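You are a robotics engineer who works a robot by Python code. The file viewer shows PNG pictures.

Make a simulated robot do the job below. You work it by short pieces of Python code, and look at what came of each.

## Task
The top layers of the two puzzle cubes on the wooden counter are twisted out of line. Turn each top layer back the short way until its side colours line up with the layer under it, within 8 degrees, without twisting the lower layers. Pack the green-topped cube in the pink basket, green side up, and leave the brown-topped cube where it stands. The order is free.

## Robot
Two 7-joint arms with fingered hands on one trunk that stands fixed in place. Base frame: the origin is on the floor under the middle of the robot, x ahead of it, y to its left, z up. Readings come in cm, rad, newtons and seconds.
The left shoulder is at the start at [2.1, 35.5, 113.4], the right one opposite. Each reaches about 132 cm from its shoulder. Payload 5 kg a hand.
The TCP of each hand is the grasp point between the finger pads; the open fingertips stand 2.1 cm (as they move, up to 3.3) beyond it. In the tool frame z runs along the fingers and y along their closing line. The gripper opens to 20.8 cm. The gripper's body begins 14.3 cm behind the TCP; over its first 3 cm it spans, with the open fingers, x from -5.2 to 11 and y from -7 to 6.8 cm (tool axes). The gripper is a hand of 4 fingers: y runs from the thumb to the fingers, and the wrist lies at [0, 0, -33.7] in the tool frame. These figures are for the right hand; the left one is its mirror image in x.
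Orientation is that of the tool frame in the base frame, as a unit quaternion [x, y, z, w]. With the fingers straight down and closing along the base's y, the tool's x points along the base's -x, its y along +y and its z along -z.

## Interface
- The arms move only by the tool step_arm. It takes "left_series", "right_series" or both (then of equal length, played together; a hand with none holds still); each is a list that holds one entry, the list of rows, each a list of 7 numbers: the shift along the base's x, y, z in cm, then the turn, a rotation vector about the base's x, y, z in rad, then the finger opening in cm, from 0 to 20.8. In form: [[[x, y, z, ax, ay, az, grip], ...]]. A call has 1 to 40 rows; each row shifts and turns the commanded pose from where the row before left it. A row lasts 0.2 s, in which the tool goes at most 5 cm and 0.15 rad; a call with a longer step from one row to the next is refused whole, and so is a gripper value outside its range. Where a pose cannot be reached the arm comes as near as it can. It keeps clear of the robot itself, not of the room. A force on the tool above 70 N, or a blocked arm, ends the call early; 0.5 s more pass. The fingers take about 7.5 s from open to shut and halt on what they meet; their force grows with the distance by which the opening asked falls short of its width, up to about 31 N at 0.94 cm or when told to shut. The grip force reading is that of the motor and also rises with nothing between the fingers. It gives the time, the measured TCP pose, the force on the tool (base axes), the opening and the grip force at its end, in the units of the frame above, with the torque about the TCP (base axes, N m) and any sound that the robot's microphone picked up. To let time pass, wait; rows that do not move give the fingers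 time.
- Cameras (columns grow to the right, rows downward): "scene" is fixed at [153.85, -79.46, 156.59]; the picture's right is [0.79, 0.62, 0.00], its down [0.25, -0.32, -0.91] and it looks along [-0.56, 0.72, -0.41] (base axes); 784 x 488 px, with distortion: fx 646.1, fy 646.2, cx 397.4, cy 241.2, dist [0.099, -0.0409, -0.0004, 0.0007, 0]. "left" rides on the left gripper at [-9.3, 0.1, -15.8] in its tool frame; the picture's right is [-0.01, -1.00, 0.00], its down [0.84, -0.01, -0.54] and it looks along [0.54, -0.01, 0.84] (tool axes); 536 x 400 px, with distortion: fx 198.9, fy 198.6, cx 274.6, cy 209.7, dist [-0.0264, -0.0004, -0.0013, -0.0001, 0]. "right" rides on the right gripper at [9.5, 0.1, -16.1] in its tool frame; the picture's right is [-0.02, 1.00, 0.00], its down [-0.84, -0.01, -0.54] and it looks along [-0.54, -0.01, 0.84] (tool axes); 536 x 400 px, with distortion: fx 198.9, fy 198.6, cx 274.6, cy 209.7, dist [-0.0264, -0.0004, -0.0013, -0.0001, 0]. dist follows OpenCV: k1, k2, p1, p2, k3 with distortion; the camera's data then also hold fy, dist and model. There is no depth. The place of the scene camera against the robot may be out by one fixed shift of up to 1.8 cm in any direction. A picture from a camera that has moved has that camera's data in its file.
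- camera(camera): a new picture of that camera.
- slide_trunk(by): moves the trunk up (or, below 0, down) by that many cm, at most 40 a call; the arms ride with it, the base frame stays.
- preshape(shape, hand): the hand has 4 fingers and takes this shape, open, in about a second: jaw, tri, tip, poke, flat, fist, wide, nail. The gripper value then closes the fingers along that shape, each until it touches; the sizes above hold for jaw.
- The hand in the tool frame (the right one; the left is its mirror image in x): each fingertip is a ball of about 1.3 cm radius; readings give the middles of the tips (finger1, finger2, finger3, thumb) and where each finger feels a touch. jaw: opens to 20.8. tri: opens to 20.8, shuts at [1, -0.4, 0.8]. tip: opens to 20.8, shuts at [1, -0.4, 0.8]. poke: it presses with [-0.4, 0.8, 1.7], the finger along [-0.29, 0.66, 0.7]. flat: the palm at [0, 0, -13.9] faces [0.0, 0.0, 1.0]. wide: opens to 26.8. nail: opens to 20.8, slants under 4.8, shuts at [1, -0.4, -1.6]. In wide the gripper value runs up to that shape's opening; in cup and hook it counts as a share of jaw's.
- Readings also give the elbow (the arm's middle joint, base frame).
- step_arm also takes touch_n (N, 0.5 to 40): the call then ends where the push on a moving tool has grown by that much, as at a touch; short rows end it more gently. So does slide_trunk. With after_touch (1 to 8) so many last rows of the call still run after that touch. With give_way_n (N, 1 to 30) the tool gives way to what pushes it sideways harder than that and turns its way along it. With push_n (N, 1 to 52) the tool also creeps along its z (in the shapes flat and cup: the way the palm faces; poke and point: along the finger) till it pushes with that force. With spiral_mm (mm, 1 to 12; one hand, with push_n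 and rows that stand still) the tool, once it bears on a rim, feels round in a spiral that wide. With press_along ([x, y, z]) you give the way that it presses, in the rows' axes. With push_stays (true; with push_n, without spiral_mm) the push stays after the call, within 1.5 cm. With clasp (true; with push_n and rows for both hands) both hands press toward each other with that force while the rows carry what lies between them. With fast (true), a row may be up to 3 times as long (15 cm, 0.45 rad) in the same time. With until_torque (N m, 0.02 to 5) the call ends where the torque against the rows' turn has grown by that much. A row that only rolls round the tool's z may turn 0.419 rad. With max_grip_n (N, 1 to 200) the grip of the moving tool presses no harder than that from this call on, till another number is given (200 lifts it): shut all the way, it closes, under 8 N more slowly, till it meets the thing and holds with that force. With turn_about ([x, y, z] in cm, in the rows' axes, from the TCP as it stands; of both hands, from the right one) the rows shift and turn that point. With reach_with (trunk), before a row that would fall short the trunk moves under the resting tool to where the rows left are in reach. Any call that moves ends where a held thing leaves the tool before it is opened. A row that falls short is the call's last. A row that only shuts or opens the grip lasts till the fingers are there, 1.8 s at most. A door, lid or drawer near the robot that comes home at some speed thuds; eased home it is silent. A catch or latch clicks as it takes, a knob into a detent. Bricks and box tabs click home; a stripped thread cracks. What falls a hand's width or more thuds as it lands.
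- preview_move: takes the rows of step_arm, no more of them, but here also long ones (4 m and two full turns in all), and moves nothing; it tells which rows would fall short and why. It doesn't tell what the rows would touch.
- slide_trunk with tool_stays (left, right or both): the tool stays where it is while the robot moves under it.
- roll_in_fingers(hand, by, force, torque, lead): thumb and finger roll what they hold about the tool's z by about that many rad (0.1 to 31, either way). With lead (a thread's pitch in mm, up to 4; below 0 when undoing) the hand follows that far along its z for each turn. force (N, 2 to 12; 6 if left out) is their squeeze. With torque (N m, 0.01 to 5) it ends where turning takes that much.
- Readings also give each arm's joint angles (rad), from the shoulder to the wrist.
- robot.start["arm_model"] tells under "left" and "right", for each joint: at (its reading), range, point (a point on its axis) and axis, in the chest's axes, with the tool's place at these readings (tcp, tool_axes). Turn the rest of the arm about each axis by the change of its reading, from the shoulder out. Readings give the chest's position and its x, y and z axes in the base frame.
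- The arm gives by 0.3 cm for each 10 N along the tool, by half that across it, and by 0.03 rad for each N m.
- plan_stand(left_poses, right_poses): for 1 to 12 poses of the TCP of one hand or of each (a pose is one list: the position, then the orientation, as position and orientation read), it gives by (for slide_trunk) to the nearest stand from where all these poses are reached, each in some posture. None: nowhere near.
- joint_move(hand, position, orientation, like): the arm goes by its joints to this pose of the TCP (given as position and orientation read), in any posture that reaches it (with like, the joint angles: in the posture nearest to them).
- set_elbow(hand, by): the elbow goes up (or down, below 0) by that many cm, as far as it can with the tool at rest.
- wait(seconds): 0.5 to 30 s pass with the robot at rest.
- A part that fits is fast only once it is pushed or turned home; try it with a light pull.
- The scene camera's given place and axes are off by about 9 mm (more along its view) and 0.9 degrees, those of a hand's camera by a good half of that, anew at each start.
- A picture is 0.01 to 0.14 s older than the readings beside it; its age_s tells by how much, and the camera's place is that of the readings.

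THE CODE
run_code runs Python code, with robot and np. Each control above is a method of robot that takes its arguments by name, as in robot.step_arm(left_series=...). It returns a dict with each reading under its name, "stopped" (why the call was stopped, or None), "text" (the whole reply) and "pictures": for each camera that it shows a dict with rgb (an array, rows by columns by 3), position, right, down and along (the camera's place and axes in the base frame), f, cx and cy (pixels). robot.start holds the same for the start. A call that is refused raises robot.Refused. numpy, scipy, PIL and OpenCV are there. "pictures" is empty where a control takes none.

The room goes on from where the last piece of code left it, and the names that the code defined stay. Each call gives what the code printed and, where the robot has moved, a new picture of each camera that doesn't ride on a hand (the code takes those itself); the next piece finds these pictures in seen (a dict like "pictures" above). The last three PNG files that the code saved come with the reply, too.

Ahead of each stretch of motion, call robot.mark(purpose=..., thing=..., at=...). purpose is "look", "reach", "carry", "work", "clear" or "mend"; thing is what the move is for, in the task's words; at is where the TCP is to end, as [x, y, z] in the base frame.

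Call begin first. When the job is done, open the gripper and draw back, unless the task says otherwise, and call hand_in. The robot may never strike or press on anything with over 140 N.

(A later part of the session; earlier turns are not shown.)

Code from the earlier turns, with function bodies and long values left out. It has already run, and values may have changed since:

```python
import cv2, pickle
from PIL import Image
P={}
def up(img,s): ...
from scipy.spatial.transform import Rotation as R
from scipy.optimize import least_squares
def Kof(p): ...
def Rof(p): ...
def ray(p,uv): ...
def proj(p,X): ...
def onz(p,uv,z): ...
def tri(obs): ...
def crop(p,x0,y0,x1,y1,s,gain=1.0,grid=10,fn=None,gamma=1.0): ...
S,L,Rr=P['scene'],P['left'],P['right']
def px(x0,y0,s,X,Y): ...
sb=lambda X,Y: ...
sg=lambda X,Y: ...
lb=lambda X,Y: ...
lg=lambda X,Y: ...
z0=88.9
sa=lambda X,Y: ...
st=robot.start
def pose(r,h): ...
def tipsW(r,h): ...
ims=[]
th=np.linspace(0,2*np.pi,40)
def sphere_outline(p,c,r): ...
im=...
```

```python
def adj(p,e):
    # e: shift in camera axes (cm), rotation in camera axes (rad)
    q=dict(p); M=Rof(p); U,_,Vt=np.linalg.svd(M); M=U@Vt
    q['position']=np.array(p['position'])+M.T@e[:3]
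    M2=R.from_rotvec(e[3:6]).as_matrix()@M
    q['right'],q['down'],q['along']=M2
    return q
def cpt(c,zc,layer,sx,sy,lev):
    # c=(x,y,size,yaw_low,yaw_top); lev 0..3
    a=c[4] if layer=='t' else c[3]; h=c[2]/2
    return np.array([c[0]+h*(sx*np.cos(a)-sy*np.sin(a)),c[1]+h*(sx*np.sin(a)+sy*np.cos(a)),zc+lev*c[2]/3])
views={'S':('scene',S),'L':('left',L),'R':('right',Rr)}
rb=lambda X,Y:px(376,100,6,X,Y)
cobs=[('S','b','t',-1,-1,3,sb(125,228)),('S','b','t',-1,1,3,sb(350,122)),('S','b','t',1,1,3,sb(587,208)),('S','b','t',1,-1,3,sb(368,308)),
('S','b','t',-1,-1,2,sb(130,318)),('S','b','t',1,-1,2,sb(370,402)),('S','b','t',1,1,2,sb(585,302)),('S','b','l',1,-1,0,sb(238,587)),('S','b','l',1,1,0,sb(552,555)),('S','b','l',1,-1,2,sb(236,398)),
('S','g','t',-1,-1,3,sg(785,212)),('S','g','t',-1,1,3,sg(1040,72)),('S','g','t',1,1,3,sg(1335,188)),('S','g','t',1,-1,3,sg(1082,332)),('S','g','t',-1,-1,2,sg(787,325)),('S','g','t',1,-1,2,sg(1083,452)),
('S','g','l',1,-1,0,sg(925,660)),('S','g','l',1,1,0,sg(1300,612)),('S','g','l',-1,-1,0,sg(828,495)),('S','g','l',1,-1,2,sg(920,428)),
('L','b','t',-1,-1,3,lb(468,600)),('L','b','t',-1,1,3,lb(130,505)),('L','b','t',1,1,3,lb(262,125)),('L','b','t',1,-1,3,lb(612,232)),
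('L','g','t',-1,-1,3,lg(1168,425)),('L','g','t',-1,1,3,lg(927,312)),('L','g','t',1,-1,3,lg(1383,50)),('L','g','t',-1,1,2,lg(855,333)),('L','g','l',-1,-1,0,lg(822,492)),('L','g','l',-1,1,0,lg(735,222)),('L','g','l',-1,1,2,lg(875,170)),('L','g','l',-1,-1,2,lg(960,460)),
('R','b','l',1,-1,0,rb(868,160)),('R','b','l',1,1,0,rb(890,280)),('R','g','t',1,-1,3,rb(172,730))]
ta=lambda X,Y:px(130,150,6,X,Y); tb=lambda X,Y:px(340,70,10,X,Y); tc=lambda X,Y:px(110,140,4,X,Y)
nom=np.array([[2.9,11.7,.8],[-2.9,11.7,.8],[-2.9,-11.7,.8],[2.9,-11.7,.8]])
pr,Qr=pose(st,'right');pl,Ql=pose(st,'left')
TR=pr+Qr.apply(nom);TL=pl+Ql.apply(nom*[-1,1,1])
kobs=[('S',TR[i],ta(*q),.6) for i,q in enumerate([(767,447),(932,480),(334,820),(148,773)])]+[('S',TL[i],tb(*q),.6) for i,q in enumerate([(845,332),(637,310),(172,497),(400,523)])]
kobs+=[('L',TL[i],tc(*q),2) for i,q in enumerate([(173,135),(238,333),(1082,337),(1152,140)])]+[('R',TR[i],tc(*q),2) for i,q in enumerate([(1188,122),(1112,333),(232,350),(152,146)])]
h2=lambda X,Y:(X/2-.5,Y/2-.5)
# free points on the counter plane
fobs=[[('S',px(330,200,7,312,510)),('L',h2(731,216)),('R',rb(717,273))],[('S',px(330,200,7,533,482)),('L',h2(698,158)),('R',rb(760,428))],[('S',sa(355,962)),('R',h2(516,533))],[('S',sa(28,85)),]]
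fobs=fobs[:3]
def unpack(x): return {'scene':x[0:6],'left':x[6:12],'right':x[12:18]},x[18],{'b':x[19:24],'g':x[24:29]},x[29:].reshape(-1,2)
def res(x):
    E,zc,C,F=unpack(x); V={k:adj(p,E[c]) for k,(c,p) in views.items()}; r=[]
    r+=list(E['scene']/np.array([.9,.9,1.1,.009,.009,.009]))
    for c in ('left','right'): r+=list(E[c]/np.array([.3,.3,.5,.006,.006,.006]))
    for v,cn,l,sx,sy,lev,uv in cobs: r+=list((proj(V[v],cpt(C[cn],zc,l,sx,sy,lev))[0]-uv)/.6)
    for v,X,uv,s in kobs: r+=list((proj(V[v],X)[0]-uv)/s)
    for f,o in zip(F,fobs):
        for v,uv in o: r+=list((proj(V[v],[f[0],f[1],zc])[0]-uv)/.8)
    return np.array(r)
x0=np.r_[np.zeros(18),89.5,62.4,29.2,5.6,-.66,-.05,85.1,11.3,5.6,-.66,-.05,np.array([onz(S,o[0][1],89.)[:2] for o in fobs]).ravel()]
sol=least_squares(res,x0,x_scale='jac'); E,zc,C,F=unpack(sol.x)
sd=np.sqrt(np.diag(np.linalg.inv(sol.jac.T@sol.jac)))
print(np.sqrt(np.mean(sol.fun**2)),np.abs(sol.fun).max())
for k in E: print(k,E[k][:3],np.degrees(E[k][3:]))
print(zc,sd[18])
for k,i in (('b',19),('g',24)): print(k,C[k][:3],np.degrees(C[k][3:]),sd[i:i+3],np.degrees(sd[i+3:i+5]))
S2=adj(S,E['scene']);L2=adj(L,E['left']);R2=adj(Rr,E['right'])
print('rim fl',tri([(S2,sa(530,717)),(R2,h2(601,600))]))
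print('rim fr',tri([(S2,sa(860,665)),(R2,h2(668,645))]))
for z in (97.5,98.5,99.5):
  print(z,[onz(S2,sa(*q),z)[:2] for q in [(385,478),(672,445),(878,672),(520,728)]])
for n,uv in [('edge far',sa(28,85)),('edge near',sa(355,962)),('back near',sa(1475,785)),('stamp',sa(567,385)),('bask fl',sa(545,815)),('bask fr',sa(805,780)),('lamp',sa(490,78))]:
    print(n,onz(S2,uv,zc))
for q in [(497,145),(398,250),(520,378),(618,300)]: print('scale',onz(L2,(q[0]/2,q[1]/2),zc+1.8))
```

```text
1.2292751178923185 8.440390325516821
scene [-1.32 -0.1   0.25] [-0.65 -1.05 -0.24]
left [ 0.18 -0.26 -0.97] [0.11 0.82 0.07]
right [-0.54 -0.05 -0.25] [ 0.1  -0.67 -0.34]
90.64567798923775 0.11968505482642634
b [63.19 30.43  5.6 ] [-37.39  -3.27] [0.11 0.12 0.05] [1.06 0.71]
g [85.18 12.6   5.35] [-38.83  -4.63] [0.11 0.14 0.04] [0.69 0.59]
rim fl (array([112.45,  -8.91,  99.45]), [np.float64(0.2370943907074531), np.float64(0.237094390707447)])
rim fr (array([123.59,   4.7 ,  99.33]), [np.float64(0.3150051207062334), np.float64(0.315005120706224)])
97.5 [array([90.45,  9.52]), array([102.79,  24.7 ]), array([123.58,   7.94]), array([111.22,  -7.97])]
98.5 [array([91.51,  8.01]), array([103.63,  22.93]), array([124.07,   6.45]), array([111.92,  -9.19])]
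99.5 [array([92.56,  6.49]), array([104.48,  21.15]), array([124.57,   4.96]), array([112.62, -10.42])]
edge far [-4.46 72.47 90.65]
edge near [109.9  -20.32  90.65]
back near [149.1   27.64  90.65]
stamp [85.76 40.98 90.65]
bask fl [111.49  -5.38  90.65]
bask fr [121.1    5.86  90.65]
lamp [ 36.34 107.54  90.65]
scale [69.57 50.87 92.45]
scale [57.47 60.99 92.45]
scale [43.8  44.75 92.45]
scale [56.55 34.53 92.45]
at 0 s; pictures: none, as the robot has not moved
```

```python
r=sol.fun; print(r[:18])
for o,q in zip(cobs+kobs+[o for f in fobs for o in f],r[18:].reshape(-1,2)):
    if np.abs(q).max()>1.3: print(o[:6],q)
sol=least_squares(res,x0,x_scale='jac',loss='cauchy',f_scale=2); E,zc,C,F=unpack(sol.x)
for k in E: print(k,E[k][:3],np.degrees(E[k][3:]))
print(zc)
for k,i in (('b',19),('g',24)): print(k,C[k][:3],np.degrees(C[k][3:]))
```

```text
[-1.46 -0.11  0.23 -1.26 -2.04 -0.47  0.61 -0.85 -1.94  0.32  2.4   0.21 -1.79 -0.15 -0.5   0.3  -1.95 -0.98]
('S', 'b', 'l', 1, -1, 0) [0.26 1.59]
('S', 'g', 't', 1, 1, 3) [-1.64  0.94]
('S', 'g', 'l', 1, -1, 0) [-0.53 -1.82]
('S', 'g', 'l', 1, 1, 0) [-2.01 -1.59]
('S', 'g', 'l', -1, -1, 0) [ 0.49 -3.82]
('R', 'b', 'l', 1, -1, 0) [-0.84 -1.63]
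('R', 'g', 't', 1, -1, 3) [-3.06  8.44]
('L', array([ 58.03,  30.89, 123.82]), (380.0, 223.75), 2) [1.48 0.65]
('L', array([ 63.74,  31.91, 123.82]), (397.5, 174.5), 2) [1.96 0.37]
('R', (502.1666666666667, 170.83333333333331)) [ 0.38 -1.87]
('S', (407.8333333333333, 460.1666666666667)) [0.43 1.81]
('R', (257.5, 266.0)) [ 1.92 -3.09]
scene [-0.34 -0.03 -0.5 ] [-0.63 -0.65 -0.47]
left [-0.13 -0.1  -1.31] [-0.1  -0.17 -0.22]
right [-0.26 -0.12 -0.19] [ 0.01 -0.27 -0.41]
90.91417566835354
b [63.52 29.83  5.55] [-38.59  -3.2 ]
g [85.91 11.77  5.49] [-38.75  -3.88]
at 0 s; pictures: none, as the robot has not moved
```

```python
robot.mark(purpose='reach',thing='brown-topped cube',at=[63.4,30.0,93.0])
r=robot.preshape(shape='tip',hand='right'); print(r['text'])
def snap(c): return robot.camera(camera=c)['pictures'][c]
s1=snap('scene'); r1=snap('right')
crop(s1,130,90,320,305,5,gain=1.5,gamma=.8,grid=50,fn='a.png')
crop(r1,0,0,536,400,2,gain=1.3,gamma=.8,grid=50,fn='b.png');
```

```text
clock: 0.9
left_position: [58.84, 42.92, 124.61]
left_orientation: [-0.088, 0.996, 0.0, 0.0]
left_force: [0.7, 0.2, 0.3]
left_torque: [-0.01, -0.02, 0.0]
left_grip_width: 20.78
left_finger_force: 0.1
left_shape: jaw
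left_fingertips: [[-2.85, 11.74, 0.79], [2.99, 11.77, 0.75], [2.86, -11.62, 0.81], [-3.03, -11.81, 0.73]]
left_joint angles: [-0.284, 2.506, 0.614, 1.625, -0.682, 1.625, -0.876]
left_elbow: [17.06, 64.17, 152.83]
right_position: [74.84, -21.53, 114.97]
right_orientation: [-0.087, 0.996, 0.0, 0.0]
right_force: [-0.1, -0.3, 0.4]
right_torque: [0.02, 0.07, 0.0]
right_grip_width: 20.78
right_finger_force: 0.0
right_shape: tip
right_fingertips: [[2.9, 11.59, 0.94], [-2.87, 11.63, 0.85], [-2.83, -11.65, 0.96], [2.87, -11.62, 0.81]]
right_joint angles: [1.868, 0.438, -1.304, 1.318, -1.393, 2.011, 2.351]
right_elbow: [47.53, -54.12, 127.87]
trunk travel left (down, up): [-51.1, 11.0]
chest position: [0.15, 0.06, 113.39]
chest axes: [[1.0, 0.0, -0.0038], [0.0, 1.0, 0.0], [0.0038, 0.0, 1.0]]
at 1 s; pictures: scene, a.png, b.png
```

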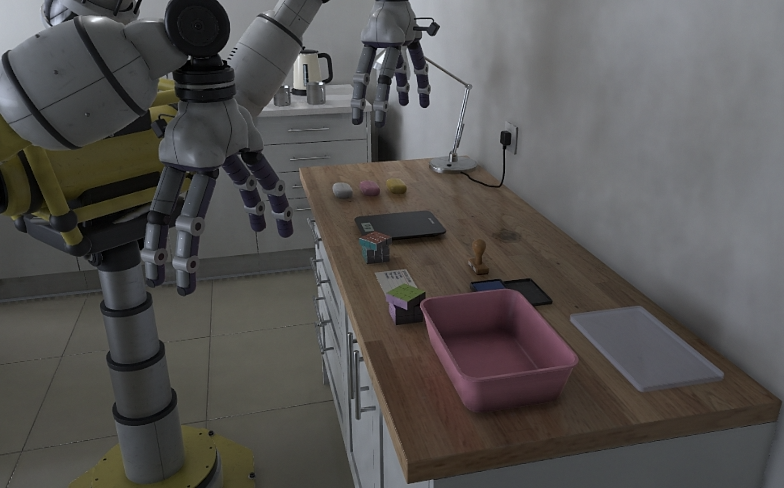

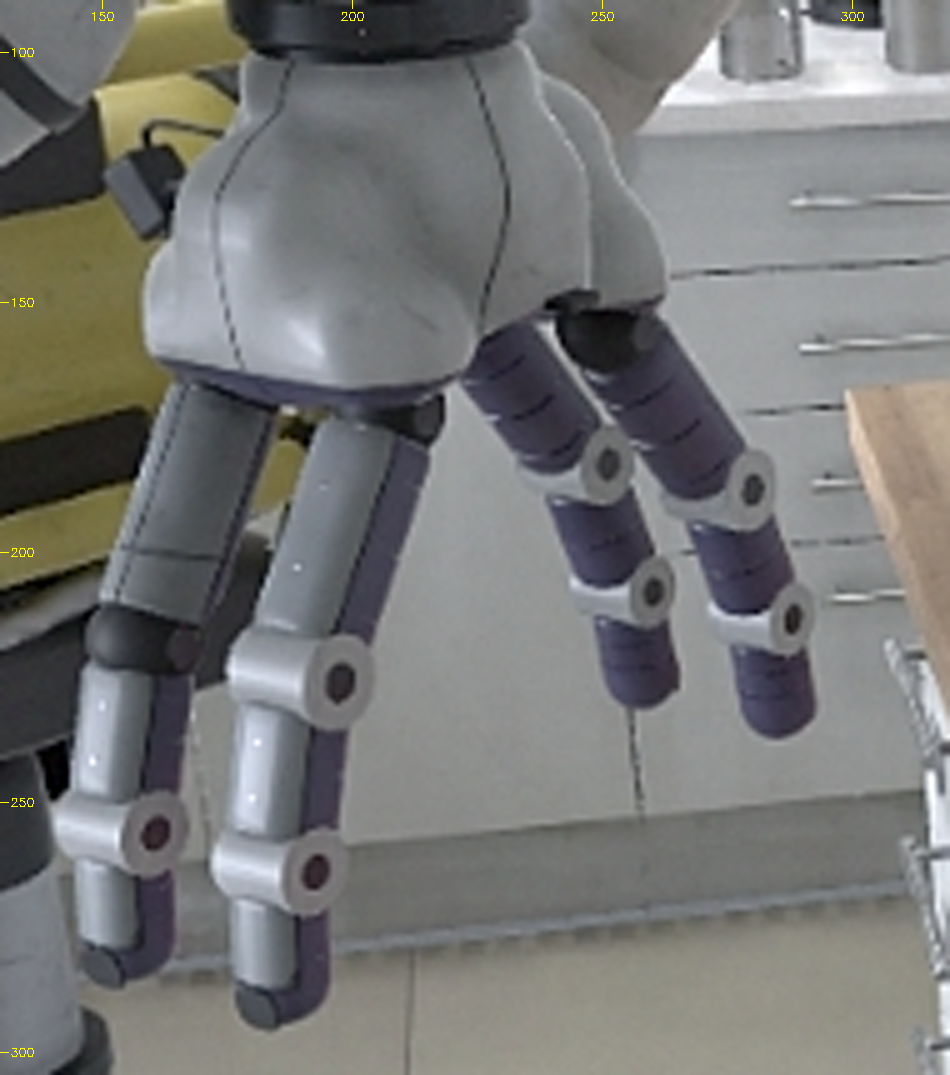

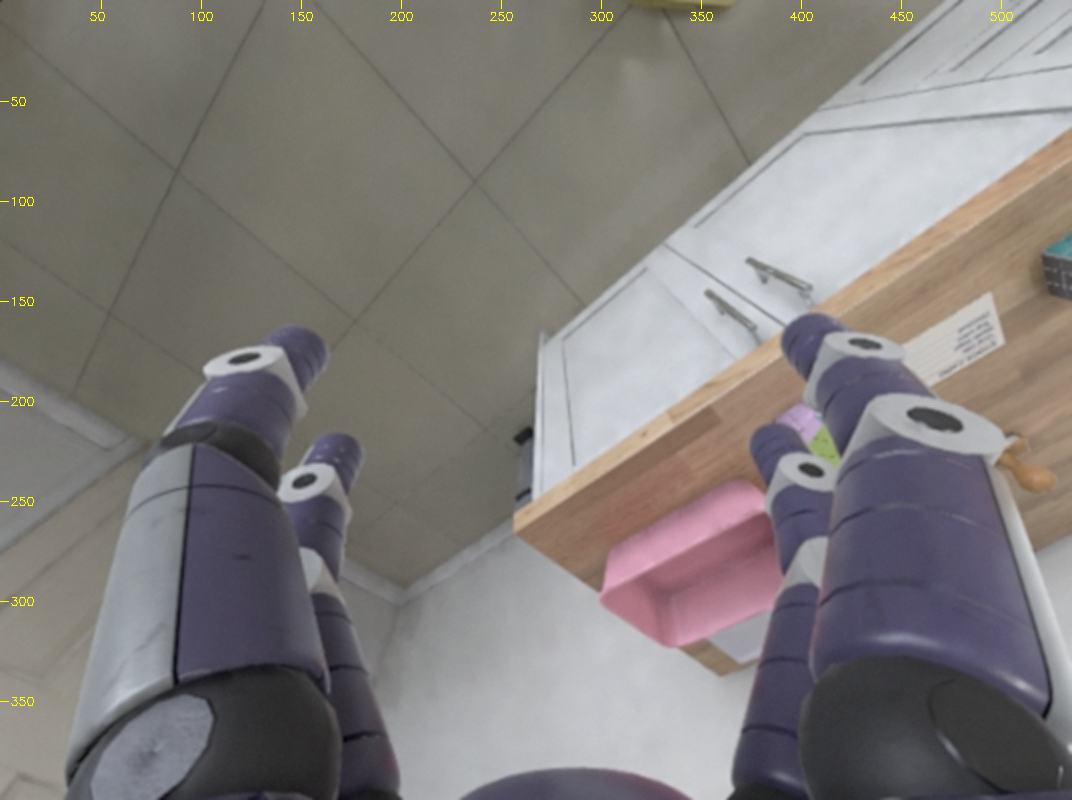

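```python
S2=adj(S,E['scene'])
def ontoolx(p,uv,pos,Q,x):
    o,d=ray(p,uv); o=Q.inv().apply(o-pos); d=Q.inv().apply(d); return o+d*(x-o[0])/d[0]
for n,q in [('f3 dip',(378,686)),('f3 pip',(407,458)),('f3 mcp',(512,143)),('f2 dip',(952,384)),('f2 pip',(903,227)),('f2 mcp',(775,40))]:
    print(n,ontoolx(S2,ta(*q),pr,Qr,-4.5))
ang=np.radians(-38.6); U=np.array([np.cos(ang),np.sin(ang),0]); N=np.array([-np.sin(ang),np.cos(ang),0]); Z=np.array([0,0,1.])
def frame(z,y):
    z=z/np.linalg.norm(z); y=y-z*(y@z); y/=np.linalg.norm(y); return R.from_matrix(np.c_[np.cross(y,z),y,z])
def hv(phi): return U*np.cos(np.radians(phi))+N*np.sin(np.radians(phi))
def Qhold(t,yaw=0): return frame(hv(90+yaw)*np.cos(np.radians(t))-Z*np.sin(np.radians(t)),hv(180+yaw))
def Qtop(phiy,lean): # left hand; lean>0: wrist toward the camera side (phiy-90)
    return frame(-Z*np.cos(np.radians(lean))-hv(phiy-90)*np.sin(np.radians(lean)),hv(phiy))
def PL(p,Q): return [float(v) for v in np.r_[p,Q.as_quat()]]
B=np.array([63.5,29.9,90.8]);G=np.array([85.8,11.9,90.8])
def ps(**k):
    try: return robot.plan_stand(**k)['text']
    except Exception as e: return str(e)
print(ps(right_poses=[PL(B+[0,0,5],Qhold(10)),PL(G+[0,0,5],Qhold(10))]))
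for lean in (0,10,20,25,30):
    print(lean,ps(left_poses=[PL([106,8,98],Qtop(280,lean))]))
for lean in (0,10,20,25,30):
    print(lean,ps(right_poses=[PL([106,5,98],Qhold(90-lean,-25))]))
print(ps(left_poses=[PL(G+[0,0,6],Qtop(125,0)),PL(G+[0,0,6],Qtop(90,0))]))
```

```text
f3 dip [ -4.5  -11.28  -2.87]
f3 pip [-4.5  -9.45 -7.93]
f3 mcp [ -4.5   -4.87 -14.25]
f2 dip [-4.5  11.   -2.79]
f2 pip [-4.5   9.39 -7.91]
f2 mcp [ -4.5    4.84 -14.29]
by: 0.0
0 by: None
10 by: None
20 by: None
25 by: None
30 by: 10.0
0 by: None
10 by: None
20 by: None
25 by: None
30 by: None
by: 10.0
at 1 s; pictures: scene
```

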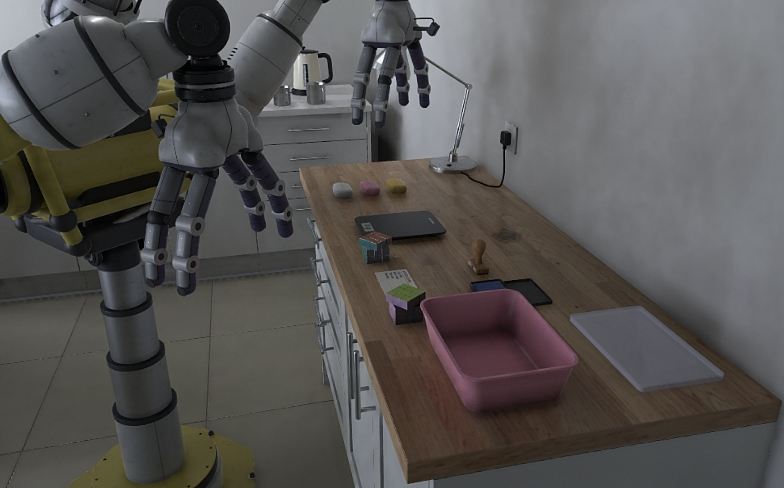

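```python
AM=st['arm_model']
def fk(h,q,cz=113.39):
    m=AM[h]; Rm=np.eye(3); t=np.zeros(3); pts=[]
    for i in range(7):
        a=np.array(m['axis'][i]);a=a/np.linalg.norm(a);p=np.array(m['point'][i]); pts.append(Rm@p+t)
        Ri=cv2.Rodrigues(a*(q[i]-m['at'][i]))[0]
        t=Rm@(p-Ri@p)+t; Rm=Rm@Ri
    CA=np.array(st['chest axes']).T; c=np.array([.14,.06,cz])
    return CA@(Rm@np.array(m['tcp'])+t)+c, CA@Rm@np.array(m['tool_axes']).T, np.array(pts)@CA.T+c
print(fk('left',st['left_joint angles'])[0],fk('right',st['right_joint angles'])[0])
def ik(h,p,Q,q0,cz=113.39,marg=.03):
    lo,hi=np.array(AM[h]['range']).T; M=Q.as_matrix(); q0=np.clip(q0,lo+marg+1e-3,hi-marg-1e-3)
    def f(q):
        a,b,_=fk(h,q,cz); return np.r_[a-p,30*cv2.Rodrigues(b@M.T)[0].ravel(),.02*(q-q0)]
    s=least_squares(f,q0,bounds=(lo+marg,hi-marg),max_nfev=80); return s.x,np.linalg.norm(s.fun[:6])
def pv(h,wps,cur,grip=10):
    p,Q=pose(cur,h); rows=[]
    for p2,Q2 in wps:
        rows.append([float(v) for v in np.r_[np.array(p2)-p,(Q2*Q.inv()).as_rotvec(),grip]]); p,Q=np.array(p2),Q2
    try: return robot.preview_move(**{h+'_series':[rows]})['text']
    except Exception as e: return 'REF '+str(e)
cur=r
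ql=np.array(st['left_joint angles']);qr=np.array(st['right_joint angles'])
for n,p,Q in [('B125',B+[0,0,6.5],Qtop(125,0)),('B90',B+[0,0,6.5],Qtop(90,0)),('G125',G+[0,0,6.5],Qtop(125,0)),('G90',G+[0,0,6.5],Qtop(90,0)),('G0',G+[0,0,6.5],Qtop(0,0)),('G270',G+[0,0,6.5],Qtop(270,0)),('K20',[104,8,98],Qtop(290,20)),('K25',[104,8,98],Qtop(290,25)),('K30',[104,8,98],Qtop(290,30))]:
    print(n,*ik('left',np.array(p),Q,ql),pv('left',[(p,Q)],cur))
for n,p,Q in [('B',B+[0,0,5],Qhold(10)),('G',G+[0,0,5],Qhold(10)),('K30',[106,5,98],Qhold(60,-20)),('K40',[106,5,98],Qhold(50,0)),('K45',[108,6,98],Qhold(45,0))]:
    print(n,*ik('right',np.array(p),Q,qr),pv('right',[(p,Q)],cur))
```

```text
[ 58.88  42.97 124.77] [ 74.87 -21.45 114.95]
B125 [-0.7   2.53  0.78  1.87 -0.95  1.23 -0.76] 6.043310160665541e-06 every row is in reach
left fingertips at the last pose, as now bent (base frame): [[67.2, 41.4, 96.6], [61.4, 41.7, 96.6], [59.9, 18.4, 96.6], [65.8, 18.0, 96.6]]
B90 [-0.71  2.53  0.8   1.87 -0.96  1.24 -1.36] 6.014977219723966e-06 every row is in reach
left fingertips at the last pose, as now bent (base frame): [[73.1, 37.2, 96.6], [68.6, 40.8, 96.6], [54.0, 22.6, 96.6], [58.6, 18.9, 96.6]]
G125 [-1.12  2.54  1.25  1.6  -1.23  1.2  -0.7 ] 12.746658005507662 left hand would fall short: row 1 (row 1: joint 1, 2 at its end (1 is at the shoulder); short by 23.0 cm and 0.105 rad; another posture of the arm reaches the last pose; with reach_with the robot looks for a place from which the rows are in reach)
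left fingertips at the last pose, as now bent (base frame): [[89.5, 23.4, 96.6], [83.7, 23.7, 96.6], [82.2, 0.4, 96.6], [88.1, 0.0, 96.6]]
G90 [-1.12  2.54  1.25  1.6  -1.23  1.2  -1.31] 12.746868015588703 left hand would fall short: row 1 (row 1: joint 1, 2 at its end (1 is at the shoulder); short by 23.0 cm and 0.384 rad; another posture of the arm reaches the last pose; with reach_with the robot looks for a place from which the rows are in reach)
left fingertips at the last pose, as now bent (base frame): [[95.4, 19.2, 96.6], [90.9, 22.8, 96.6], [76.3, 4.6, 96.6], [80.9, 0.9, 96.6]]
G0 [-1.12  2.54  1.25  1.6  -1.23  1.2  -2.88] 12.74406172505648 left hand would fall short: row 1 (row 1: joint 1, 2 at its end (1 is at the shoulder); short by 22.8 cm and 1.117 rad; another posture of the arm reaches the last pose; with reach_with the robot looks for a place from which the rows are in reach)
left fingertips at the last pose, as now bent (base frame): [[93.2, 2.3, 96.6], [96.8, 6.8, 96.6], [78.5, 21.5, 96.6], [74.8, 16.8, 96.6]]
G270 [-1.12  2.54  1.25  1.6  -1.23  1.2   1.83] 12.742044033327264 left hand would fall short: row 1 (row 1: joint 1, 2 at its end (1 is at the shoulder); short by 22.7 cm and 1.047 rad; another posture of the arm reaches the last pose; with reach_with the robot looks for a place from which the rows are in reach)
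left fingertips at the last pose, as now bent (base frame): [[76.3, 4.6, 96.6], [80.8, 0.9, 96.6], [95.4, 19.2, 96.6], [90.8, 22.9, 96.6]]
K20 [-1.12  2.54  1.15  1.55 -1.43  0.77  2.16] 17.592946269388396 left hand would fall short: row 1 (row 1: joint 1, 2 at its end (1 is at the shoulder); short by 30.5 cm and 1.257 rad; another posture of the arm reaches the last pose; with reach_with the robot looks for a place from which the rows are in reach)
left fingertips at the last pose, as now bent (base frame): [[98.0, -2.3, 96.4], [103.1, -4.1, 98.3], [110.6, 18.1, 98.3], [105.4, 19.9, 96.3]]
K25 [-1.12  2.54  1.13  1.57 -1.49  0.72  2.21] 16.192061542922055 left hand would fall short: row 1 (row 1: joint 1, 2 at its end (1 is at the shoulder); short by 26.9 cm and 1.134 rad; another posture of the arm reaches the last pose; with reach_with the robot looks for a place from which the rows are in reach)
left fingertips at the last pose, as now bent (base frame): [[98.1, -2.4, 96.1], [103.1, -4.0, 98.6], [110.6, 18.1, 98.6], [105.5, 19.8, 96.1]]
K30 [-1.12  2.54  1.12  1.58 -1.57  0.67  2.27] 14.874613622470312 left hand would fall short: row 1 (row 1: joint 1, 2 at its end (1 is at the shoulder); short by 22.3 cm and 0.942 rad; another posture of the arm reaches the last pose; with reach_with the robot looks for a place from which the rows are in reach)
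left fingertips at the last pose, as now bent (base frame): [[98.3, -2.4, 96.0], [103.1, -4.0, 98.9], [110.5, 18.1, 98.9], [105.7, 19.8, 95.9]]
B [ 0.29 -0.29 -0.65  2.02 -2.83  1.05  1.33] 2.5759308438740067 right hand would fall short: row 1 (row 1: joint 5 at its end (1 is at the shoulder); short by 5.7 cm and 0.157 rad; another posture of the arm reaches the last pose; with reach_with the robot looks for a place from which the rows are in reach)
right fingertips at the last pose, as now bent (base frame): [[54.7, 37.4, 92.8], [55.3, 38.2, 98.5], [73.4, 23.7, 98.5], [72.8, 22.8, 92.8]]
G [ 0.9   0.37 -0.93  1.78 -2.47  0.61  1.85] 1.3700337821380854e-06 every row is in reach
right fingertips at the last pose, as now bent (base frame): [[77.0, 19.4, 92.8], [77.6, 20.2, 98.5], [95.7, 5.7, 98.5], [95.1, 4.8, 92.8]]
K30 [ 1.69 -0.05 -1.46  0.59 -1.65  1.21  1.68] 1.466157234907878e-05 every row is in reach
right fingertips at the last pose, as now bent (base frame): [[98.2, 13.8, 95.8], [102.5, 16.4, 98.7], [114.6, -3.4, 98.7], [110.3, -6.1, 95.9]]
K40 [ 1.61  0.1  -1.35  0.75 -1.53  1.07  1.29] 1.650505636230394e-05 every row is in reach
right fingertips at the last pose, as now bent (base frame): [[95.9, 11.0, 95.5], [98.7, 14.4, 99.2], [116.8, -0.1, 99.2], [114.1, -3.6, 95.5]]
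K45 [ 1.59  0.1  -1.36  0.73 -1.48  0.97  1.24] 1.9213464990137134e-05 every row is in reach
right fingertips at the last pose, as now bent (base frame): [[98.1, 12.1, 95.3], [100.6, 15.3, 99.4], [118.8, 0.9, 99.4], [116.2, -2.5, 95.4]]
at 1 s; pictures: scene
```

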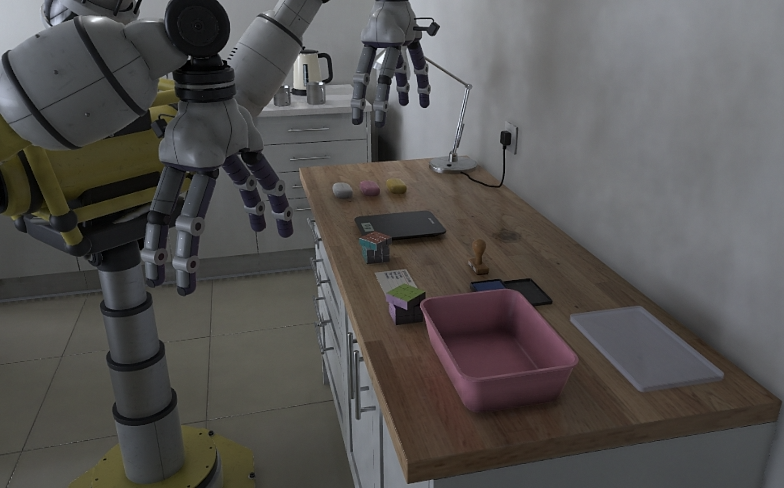

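```python
def Qturn(phi,lean): # left hand, y along phi, wrist leaning toward phi+90, camera on the upper side
    return Qtop(phi,-lean)
def tcp_for(point,Q,loc): return np.array(point)-Q.apply(loc)
locL=np.array([2.9,0,1.55]);locR=np.array([2.9,0,1.55])
rng=np.random.default_rng(0)
def allsol(h,p,Q,n=25,cz=113.39):
    lo,hi=np.array(AM[h]['range']).T; out=[]
    for i in range(n):
        q,e=ik(h,p,Q,rng.uniform(lo,hi),cz)
        if e<.05: out.append(q)
    return sorted(out,key=lambda q:(q[5]>0,q[2]))
for t in (10,20):
    Q=Qhold(t);print('right B',t)
    for q in allsol('right',tcp_for(B+[0,0,2.2],Q,locR),Q): print(q,fk('right',q)[2][3])
Q=Qturn(125,30);print('left B')
for q in allsol('left',tcp_for(B+[0,0,5.1],Q,locL),Q): print(q,fk('left',q)[2][3])
Q=Qturn(100,30);print('left K')
for q in allsol('left',tcp_for([106.5,7,96.2],Q,locL),Q): print(q,fk('left',q)[2][3])
```

```text
right B 10
[ 1.83  0.1  -2.04  2.06 -0.1  -0.99  0.49] [ 51.99 -37.13 124.5 ]
[ 1.56  0.19 -1.8   2.06 -0.05 -0.97  0.12] [ 52.82 -41.77 111.72]
[ 1.37  0.22 -1.64  2.06 -0.02 -0.96 -0.12] [ 51.57 -43.07 102.87]
[ 0.91  0.16 -1.23  2.06  0.07 -0.98 -0.72] [ 42.97 -40.04  83.  ]
[ 0.64  0.02 -1.    2.06  0.11 -1.01 -1.1 ] [ 34.06 -33.6   73.52]
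[ 0.46 -0.11 -0.85  2.06  0.13 -1.04 -1.38] [ 26.64 -27.16  69.32]
right B 20
[ 1.97  0.06 -2.03  2.03  0.2  -0.85  0.43] [ 49.87 -35.44 131.63]
[ 1.85  0.12 -1.93  2.03  0.24 -0.88  0.25] [ 51.57 -37.94 126.1 ]
[ 1.59  0.18 -1.7   2.03  0.3  -0.95 -0.1 ] [ 52.93 -41.08 113.55]
[ 1.2   0.17 -1.36  2.03  0.32 -1.08 -0.57] [ 49.73 -40.32  95.41]
[ 1.15  0.15 -1.32  2.03  0.32 -1.1  -0.62] [ 48.92 -39.78  93.28]
[ 0.39 -0.35 -0.71  2.03  0.12 -1.33 -1.64] [ 22.56 -15.84  70.85]
[ 1.41  0.19 -1.55  2.03 -2.83  1.01  2.83] [ 52.24 -41.53 105.34]
[ 1.07  0.13 -1.25  2.03 -2.83  1.13  2.42] [ 47.32 -38.65  89.73]
[ 1.07  0.13 -1.25  2.03 -2.83  1.13  2.42] [ 47.32 -38.65  89.72]
left B
[ 1.95  0.96 -1.65  2.26  1.38 -1.44  2.83] [ 32.37  75.12 124.98]
[ 1.83  0.96 -1.51  2.26  1.36 -1.51  2.81] [ 33.4   75.15 121.7 ]
[ 1.48  0.9  -1.11  2.26  1.26 -1.74  2.76] [ 36.34  73.52 111.8 ]
[ 1.34  0.85 -0.94  2.26  1.21 -1.84  2.72] [ 37.63  71.82 107.14]
[ 1.22  0.78 -0.8   2.26  1.16 -1.94  2.67] [ 38.78  69.57 102.73]
[ 1.21  0.77 -0.79  2.26  1.15 -1.95  2.67] [ 38.87  69.36 102.36]
[ 1.19  0.76 -0.76  2.26  1.14 -1.98  2.66] [ 39.12  68.75 101.38]
[-0.43  2.53  0.56  2.26  1.64 -0.76  2.88] [ 22.92  63.04 151.14]
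[-0.45  2.51  0.59  2.26  1.62 -0.8   2.88] [ 23.37  64.12 150.08]
[ 2.64  0.7  -2.48  2.26 -1.55  0.88 -0.26] [ 24.42  66.47 147.46]
[ 1.79  0.96 -1.47  2.26 -1.79  1.54 -0.33] [ 33.74  75.1  120.57]
[ 1.71  0.95 -1.38  2.26 -1.81  1.58 -0.34] [ 34.35  74.92 118.55]
[-0.43  2.53  0.56  2.26 -1.51  0.77 -0.27] [ 22.99  63.22 150.97]
[-0.54  2.41  0.71  2.26 -1.57  0.92 -0.26] [ 25.05  67.72 145.85]
left K
[ 1.93  0.04 -2.18  0.69  2.24 -0.98  1.59] [ 50.77  34.81 129.05]
[ 1.51  0.02 -0.84  0.69  0.92 -1.43  1.59] [ 53.2   33.75 112.6 ]
[ 1.4  -0.16 -0.22  0.69  0.32 -1.56  1.4 ] [ 52.17  26.46 108.42]
[ 1.4  -0.26  0.06  0.69  0.04 -1.58  1.3 ] [ 51.31  22.68 108.24]
[ 1.84  0.09 -1.87  0.69 -1.23  1.08 -1.49] [ 51.77  36.63 125.49]
[ 1.76  0.1  -1.66  0.69 -1.45  1.15 -1.47] [ 52.36  37.18 122.7 ]
[ 1.72  0.1  -1.52  0.69 -1.58  1.2  -1.47] [ 52.66  37.21 120.88]
[ 1.66  0.1  -1.36  0.69 -1.74  1.26 -1.47] [ 52.94  36.93 118.75]
[ 1.65  0.09 -1.32  0.69 -1.77  1.27 -1.48] [ 52.99  36.81 118.27]
[ 1.65  0.09 -1.3   0.69 -1.79  1.28 -1.48] [ 53.02  36.74 118.  ]
[ 1.6   0.08 -1.15  0.69 -1.93  1.33 -1.49] [ 53.16  36.07 116.15]
[ 1.59  0.07 -1.12  0.69 -1.96  1.34 -1.5 ] [ 53.18  35.9  115.77]
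[ 1.55  0.05 -0.98  0.69 -2.08  1.39 -1.52] [ 53.23  34.97 114.15]
at 1 s; pictures: none, as the robot has not moved
```

```python
crop(S,350,10,500,180,6,gain=1.1,gamma=1,grid=20,fn='a.png')
crop(L,0,130,130,400,4,gain=1.2,gamma=.9,grid=20,fn='b.png');
```

```text
at 1 s; pictures: a.png, b.png
```

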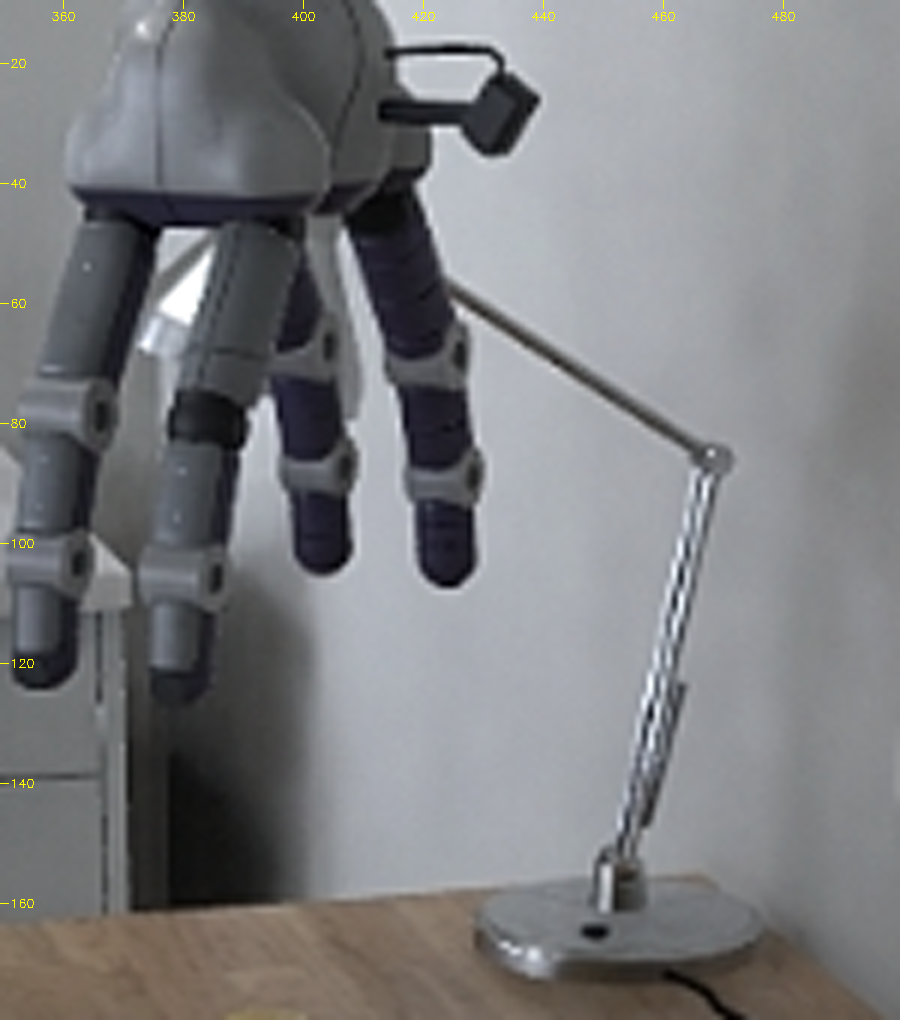

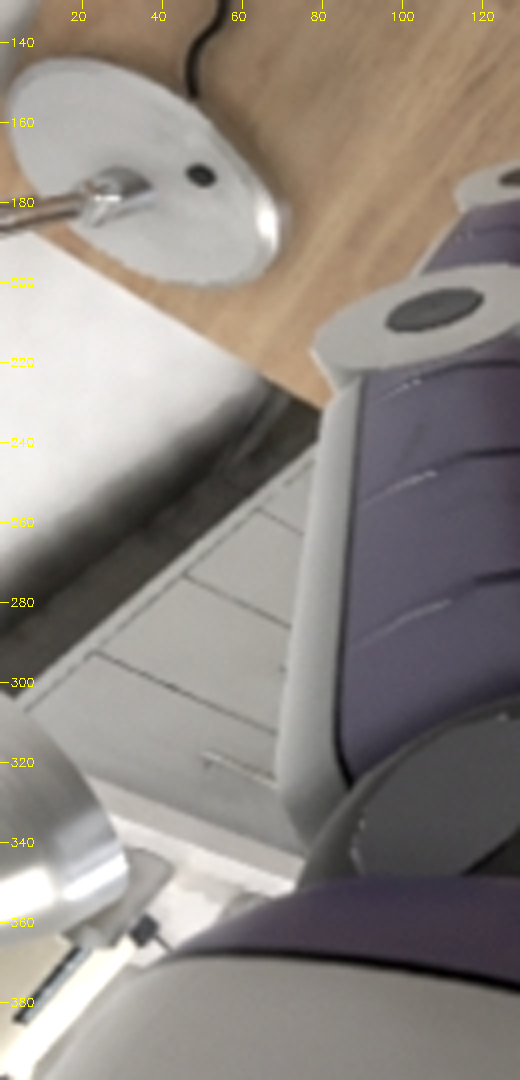

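```python
L2=adj(L,E['left'])
print('switch',tri([(S2,(448.5,164.7)),(L2,(50,173))]))
print('shade rim',tri([(S2,(373,66)),(L2,(32,348))]))
print('shade rim2',tri([(S2,(408,78)),(L2,(2,304))]))
print('shade mid',tri([(S2,(393,62)),(L2,(0,338))]))
# left arm staying in its present branch
for lean in (25,30,35,40):
  for nm,C0 in (('B',B),('G',G)):
    for phi in (125,90):
        Q=Qturn(phi,lean);p=tcp_for(C0+[0,0,5.1],Q,locL);q,e=ik('left',p,Q,ql)
        print(lean,nm,phi,q,round(e,2),fk('left',q)[2][3],pv('left',[(p,Q)],cur).split('\n')[0][:130])
Q=Qturn(125,30);p=tcp_for(B+[0,0,22],Q,locL)
for q0 in ([2.64,.7,-2.48,2.26,-1.55,.88,-.26],[2.2,.9,-1.95,2.26,-1.65,1.25,-.3]):
    q1,e=ik('left',p,Q,np.array(q0)); print(q1,e)
    for s in np.linspace(0,1,9):
        a,b,c=fk('left',ql+(q1-ql)*s); print(round(s,2),a,c[3],c[5])
```

```text
switch (array([ 38.75, 100.07,  92.99]), [np.float64(0.020972019013425602), np.float64(0.020972019013400216)])
shade rim (array([ 22.61,  80.13, 126.55]), [np.float64(0.05013546564115867), np.float64(0.050135465641151636)])
shade rim2 (array([ 34.43,  81.21, 124.53]), [np.float64(0.9620026541055229), np.float64(0.9620026541055149)])
shade mid (array([ 31.56,  78.61, 128.74]), [np.float64(0.1379491095740579), np.float64(0.13794910957406126)])
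25 B 125 [-0.47  2.53  0.6   2.19 -1.36  0.82 -0.41] 0.0 [ 24.33  63.15 150.25] every row is in reach
25 B 90 [-0.43  2.46  0.48  2.13 -1.    0.65 -1.38] 0.0 [ 22.16  66.18 149.09] every row is in reach
25 G 125 [-1.12  2.54  1.26  1.74 -1.62  1.07 -0.48] 7.66 [ 42.26  61.71 131.25] left hand would fall short: row 1 (row 1: joint 1, 2 at its end (1 is at the shoulder); short by 15.0 cm and 0.157 rad; another po
25 G 90 [-1.12  2.54  1.23  1.65 -1.37  0.94 -1.23] 5.03 [ 42.29  61.74 131.14] left hand would fall short: row 1 (row 1: joint 1, 2 at its end (1 is at the shoulder); short by 9.3 cm and 0.175 rad; another pos
30 B 125 [-0.43  2.53  0.56  2.26 -1.51  0.77 -0.27] 0.0 [ 22.96  63.15 151.04] every row is in reach
30 B 90 [-0.39  2.43  0.43  2.19 -1.07  0.55 -1.34] 0.0 [ 20.3   67.86 148.59] every row is in reach
30 G 125 [-1.12  2.54  1.25  1.79 -1.72  1.05 -0.41] 6.62 [ 42.26  61.72 131.24] left hand would fall short: row 1 (row 1: joint 1, 2 at its end (1 is at the shoulder); short by 12.5 cm and 0.14 rad; another pos
30 G 90 [-1.12  2.54  1.22  1.67 -1.41  0.89 -1.2 ] 3.15 [ 42.29  61.75 131.11] left hand would fall short: row 1 (row 1: joint 1, 2 at its end (1 is at the shoulder); short by 4.6 cm and 0.087 rad; another pos
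35 B 125 [-0.4   2.54  0.53  2.33 -1.69  0.73 -0.1 ] 0.0 [ 21.93  63.1  151.62] every row is in reach
35 B 90 [-0.38  2.33  0.43  2.24 -1.24  0.51 -1.24] 0.0 [ 18.98  71.36 145.76] every row is in reach
35 G 125 [-1.12  2.54  1.25  1.83 -1.83  1.04 -0.33] 5.71 [ 42.27  61.72 131.21] left hand would fall short: row 1 (row 1: joint 1, 2 at its end (1 is at the shoulder); short by 10.0 cm and 0.14 rad; another pos
35 G 90 [-1.12  2.54  1.21  1.69 -1.46  0.84 -1.15] 1.32 [ 42.3   61.77 131.07] every row is in reach
40 B 125 [-0.38  2.53  0.5   2.4  -1.9   0.73  0.09] 0.0 [ 21.4   63.19 151.84] every row is in reach
40 B 90 [-0.35  2.29  0.38  2.29 -1.38  0.43 -1.15] 0.0 [ 17.36  73.04 144.64] every row is in reach
40 G 125 [-1.12  2.54  1.23  1.88 -1.94  1.04 -0.24] 4.94 [ 42.28  61.74 131.17] left hand would fall short: row 1 (row 1: joint 1, 2 at its end (1 is at the shoulder); short by 8.2 cm and 0.122 rad; another pos
40 G 90 [-1.09  2.54  1.14  1.72 -1.51  0.74 -1.09] 0.0 [ 41.73  61.84 132.21] every row is in reach
[ 2.65  0.8  -2.15  2.08 -1.3   1.22 -0.5 ] 5.713865361744122e-06
0.0 [ 58.88  42.97 124.77] [ 17.05  64.12 153.06] [ 58.87  42.94 158.49]
0.12 [ 53.71  60.85 126.84] [  3.01  73.19 147.97] [ 47.69  63.8  159.89]
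0.25 [ 49.72  70.74 121.39] [ -5.08  80.25 137.14] [ 39.46  78.36 152.59]
0.38 [ 51.23  70.86 113.31] [ -5.21  84.8  125.03] [ 38.85  83.81 141.88]
0.5 [ 56.87  62.48 108.24] [  1.71  86.59 116.45] [ 44.74  79.74 134.54]
0.62 [ 62.22  49.4  107.87] [ 12.19  85.67 114.75] [ 51.72  68.28 133.76]
0.75 [ 64.56  36.74 109.97] [ 21.54  82.3  120.67] [ 54.77  53.39 137.61]
0.88 [ 64.84  29.24 112.23] [ 25.59  76.89 132.24] [ 52.88  39.66 141.99]
1.0 [ 65.23  29.79 115.59] [ 21.99  69.94 145.59] [ 48.4   30.85 144.79]
[ 2.24  0.89 -1.66  2.08 -1.47  1.52 -0.44] 4.116371479112585e-06
0.0 [ 58.88  42.97 124.77] [ 17.05  64.12 153.06] [ 58.87  42.94 158.49]
0.12 [ 53.78  59.59 126.74] [  4.68  72.64 148.48] [ 48.98  61.26 160.07]
0.25 [ 49.21  69.79 122.33] [ -3.12  79.42 139.12] [ 41.16  74.69 154.71]
0.38 [ 48.87  72.29 114.87] [ -4.62  84.08 128.01] [ 38.96  81.14 145.86]
0.5 [ 52.82  67.64 108.76] [  0.05  86.37 118.7 ] [ 42.43  79.9  138.4 ]
0.62 [ 58.41  57.98 106.59] [  8.98  86.22 114.1 ] [ 48.36  71.75 135.68]
0.75 [ 62.74  46.42 108.1 ] [ 19.04  83.76 115.71] [ 52.53  58.86 137.73]
0.88 [ 64.73  36.16 111.49] [ 26.85  79.22 123.21] [ 52.4   44.19 141.83]
1.0 [ 65.23  29.79 115.59] [ 29.71  72.98 134.67] [ 48.41  30.85 144.79]
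at 1 s; pictures: scene
```

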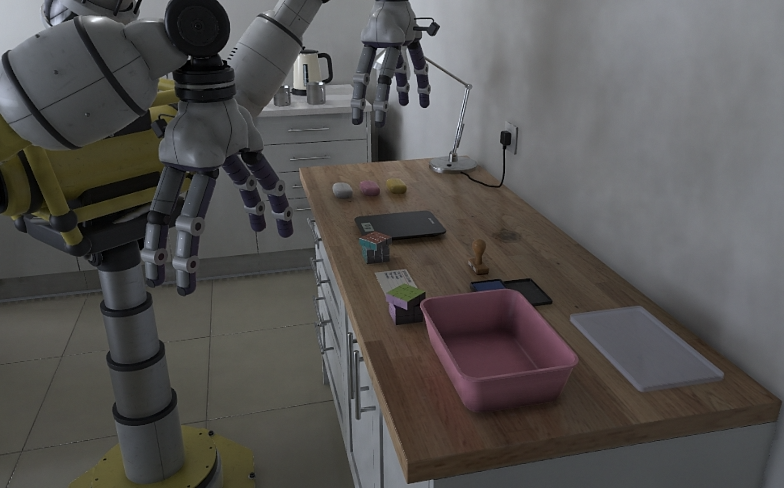

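```python
def finger(x,sy,w):
    # joints of one finger for opening w (model)
    def at(f):
        a=np.radians(np.array([35.4,19.1,8.6])*(1-f)+np.array([10.3,-25,-47])*f)
        pts=[np.array([4.85,-14.3])]
        for l,t in zip((7.85,5.35,3.7),a): pts.append(pts[-1]+l*np.array([np.sin(t),np.cos(t)]))
        return np.array(pts)
    fs=np.linspace(0,1,21); ys=[at(f)[-1,0] for f in fs]; f=np.interp(-(w/2+1.3),-np.array(ys),fs)
    p=at(f); return np.c_[np.full(4,x),sy*p[:,0],p[:,1]]
def spheres(fingers,mirror):
    o=[]
    for F in fingers:
        for k,(r0,r1) in enumerate(((1.75,1.65),(1.55,1.45),(1.4,1.3))):
            for s in np.linspace(0,1,7): o.append(np.r_[F[k]+(F[k+1]-F[k])*s,r0+(r1-r0)*s])
    for x in np.linspace(-4.1,4.1,6):
        for y in np.linspace(-5.7,5.7,8):
            for z in (-15.4,-18): o.append([x,y,z,1.5])
    for z in (-22,-25,-28): o.append([0,0,z,4.8])
    o.append([0,0,-33.7,7]); o.append([9.5*(-1 if mirror else 1),0,-16.5,2.2])
    return np.array(o)
def jaw_s(w,w2=None):
    w2=w if w2 is None else w2
    return spheres([finger(2.9,1,w),finger(-2.9,1,w2),finger(-2.9,-1,w2),finger(2.9,-1,w)],False)
def tipL_s(w): return spheres([finger(-2.9,1,w),finger(2.9,1,20.8),finger(2.9,-1,20.8),finger(-2.9,-1,w)],True)
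def world(s,p,Q): return np.c_[p+Q.apply(s[:,:3]),s[:,3]]
def clear(a,b):
    d=np.linalg.norm(a[:,None,:3]-b[None,:,:3],axis=2)-a[:,None,3]-b[None,:,3]; i=np.unravel_index(d.argmin(),d.shape); return d.min(),i
def QL(t,yaw=0): # left holder: fingers along hv(yaw), tilted t below level, camera under
    return frame(hv(yaw)*np.cos(np.radians(t))-Z*np.sin(np.radians(t)),hv(yaw-90))
def QR(tw,lean): return Qhold(90-lean,tw)
locH=np.array([-2.9,0,1.55])
print(finger(2.9,1,5.5)); print(QL(25).apply([-1,0,0]))
sH=tipL_s(5.5); sT=jaw_s(7.5)
for t in (23,25,30,35):
  for yaw in (5,0,-5,-10):
    Q=QL(t,yaw);a=world(sH,tcp_for(G+[0,0,2.2],Q,locH),Q); row=[]
    for lean in (0,10,20,28,32,36):
        Q2=QR(0,lean);b=world(sT,tcp_for(G+[0,0,5.1],Q2,locR),Q2); row.append(clear(a,b)[0])
    print(t,yaw,np.array(row),'low',round((a[-1,2]-a[-1,3])-G[2],2))
def track(h,q,p0,Q0,p1,Q1,n=12,rv=None):
    rv=(Q1*Q0.inv()).as_rotvec() if rv is None else rv; em=0
    for s in np.linspace(0,1,n+1)[1:]:
        q,e=ik(h,p0+(p1-p0)*s,R.from_rotvec(rv*s)*Q0,q); em=max(em,e)
    return q,em
for t,yaw in ((30,0),(35,0),(40,0),(30,10),(30,-10)):
    Q=QL(t,yaw);p=tcp_for(B+[0,0,2.2],Q,locH); q,e=track('left',ql,pl,Ql,p,Q)
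    Qg=QL(25,-5);pg=tcp_for(G+[0,0,2.2],Qg,locH); q2,e2=track('left',q,p,Q,pg,Qg)
    print(t,yaw,(Q*Ql.inv()).as_rotvec(),q,round(e,2),fk('left',q)[2][3],'|',q2,round(e2,2),fk('left',q2)[2][3]); print('   ',pv('left',[(p,Q),(pg,Qg)],cur).split('\n')[0][:200])
```

```text
[[  2.9    4.85 -14.3 ]
 [  2.9    7.18  -6.8 ]
 [  2.9    5.99  -1.59]
 [  2.9    4.05   1.56]]
[-0.33  0.26 -0.91]
23 5 [-1.92 -1.05 -0.11  0.52 -0.02 -0.55] low 0.98
23 0 [-1.84 -1.05 -0.1   0.3  -0.19 -0.64] low 0.98
23 -5 [-1.43 -0.83  0.02  0.04 -0.28 -0.74] low 0.98
23 -10 [-0.86 -0.49  0.3  -0.12 -0.51 -0.8 ] low 0.98
25 5 [-2.07 -1.25 -0.3   0.18 -0.28 -0.84] low 1.65
25 0 [-1.94 -1.21 -0.3  -0.02 -0.52 -0.93] low 1.65
25 -5 [-1.47 -0.97 -0.16 -0.19 -0.57 -1.07] low 1.65
25 -10 [-0.87 -0.59  0.15 -0.33 -0.72 -1.02] low 1.65
30 5 [-2.32 -1.72 -0.77 -0.64 -1.16 -1.74] low 3.31
30 0 [-2.   -1.57 -0.78 -0.7  -1.25 -1.73] low 3.31
30 -5 [-1.68 -1.23 -0.55 -0.92 -1.32 -1.66] low 3.31
30 -10 [-1.26 -0.75 -0.17 -0.99 -1.39 -1.77] low 3.31
35 5 [-2.46 -2.15 -1.27 -1.39 -1.99 -2.45] low 4.95
35 0 [-2.35 -1.78 -1.18 -1.6  -1.97 -2.52] low 4.95
35 -5 [-2.12 -1.31 -0.83 -1.6  -2.14 -2.39] low 4.95
35 -10 [-1.86 -0.74 -0.88 -1.61 -1.92 -2.43] low 4.95
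30 0 [-1.25  0.32  2.04] [-0.33  2.19  0.08  2.45 -0.17 -0.25  0.51] 0.0 [ 15.24  77.03 140.26] | [-1.01  2.45  0.77  1.94 -0.02 -0.23  0.42] 0.0 [ 38.23  66.06 132.88]
    every row is in reach
35 0 [-1.15  0.29  2.08] [-0.31  2.31  0.08  2.42 -0.1  -0.19  0.55] 0.0 [ 16.3   73.12 145.04] | [-0.98  2.48  0.73  1.94 -0.15 -0.23  0.57] 0.0 [ 38.25  65.15 134.2 ]
    every row is in reach
40 0 [-1.05  0.27  2.11] [-0.3   2.42  0.09  2.39 -0.03 -0.12  0.57] 0.0 [ 17.19  68.9  149.09] | [-0.96  2.49  0.7   1.94 -0.24 -0.24  0.68] 0.0 [ 38.27  64.46 135.12]
    every row is in reach
30 10 [-1.32  0.21  2.18] [-0.79  1.83  0.74  2.48  0.74 -0.62 -0.46] 1.61 [ 15.23  84.17 122.34] | [-1.12  2.38  0.93  1.94  0.39 -0.25 -0.08] 0.24 [ 38.12  68.69 128.24]
    left hand would fall short: row 1 (row 1: joint 4 at its end (1 is at the shoulder); short by 0.6 cm and 0.052 rad; another posture of the arm reaches the last pose; with reach_with the robot looks fo
30 -10 [-1.18  0.41  1.89] [-0.34  2.08  0.1   2.34 -0.14  0.01  0.32] 0.0 [ 14.02  79.86 135.96] | [-1.04  2.43  0.82  1.94  0.12 -0.23  0.26] 0.0 [ 38.2   66.93 131.51]
    every row is in reach
at 1 s; pictures: scene
```

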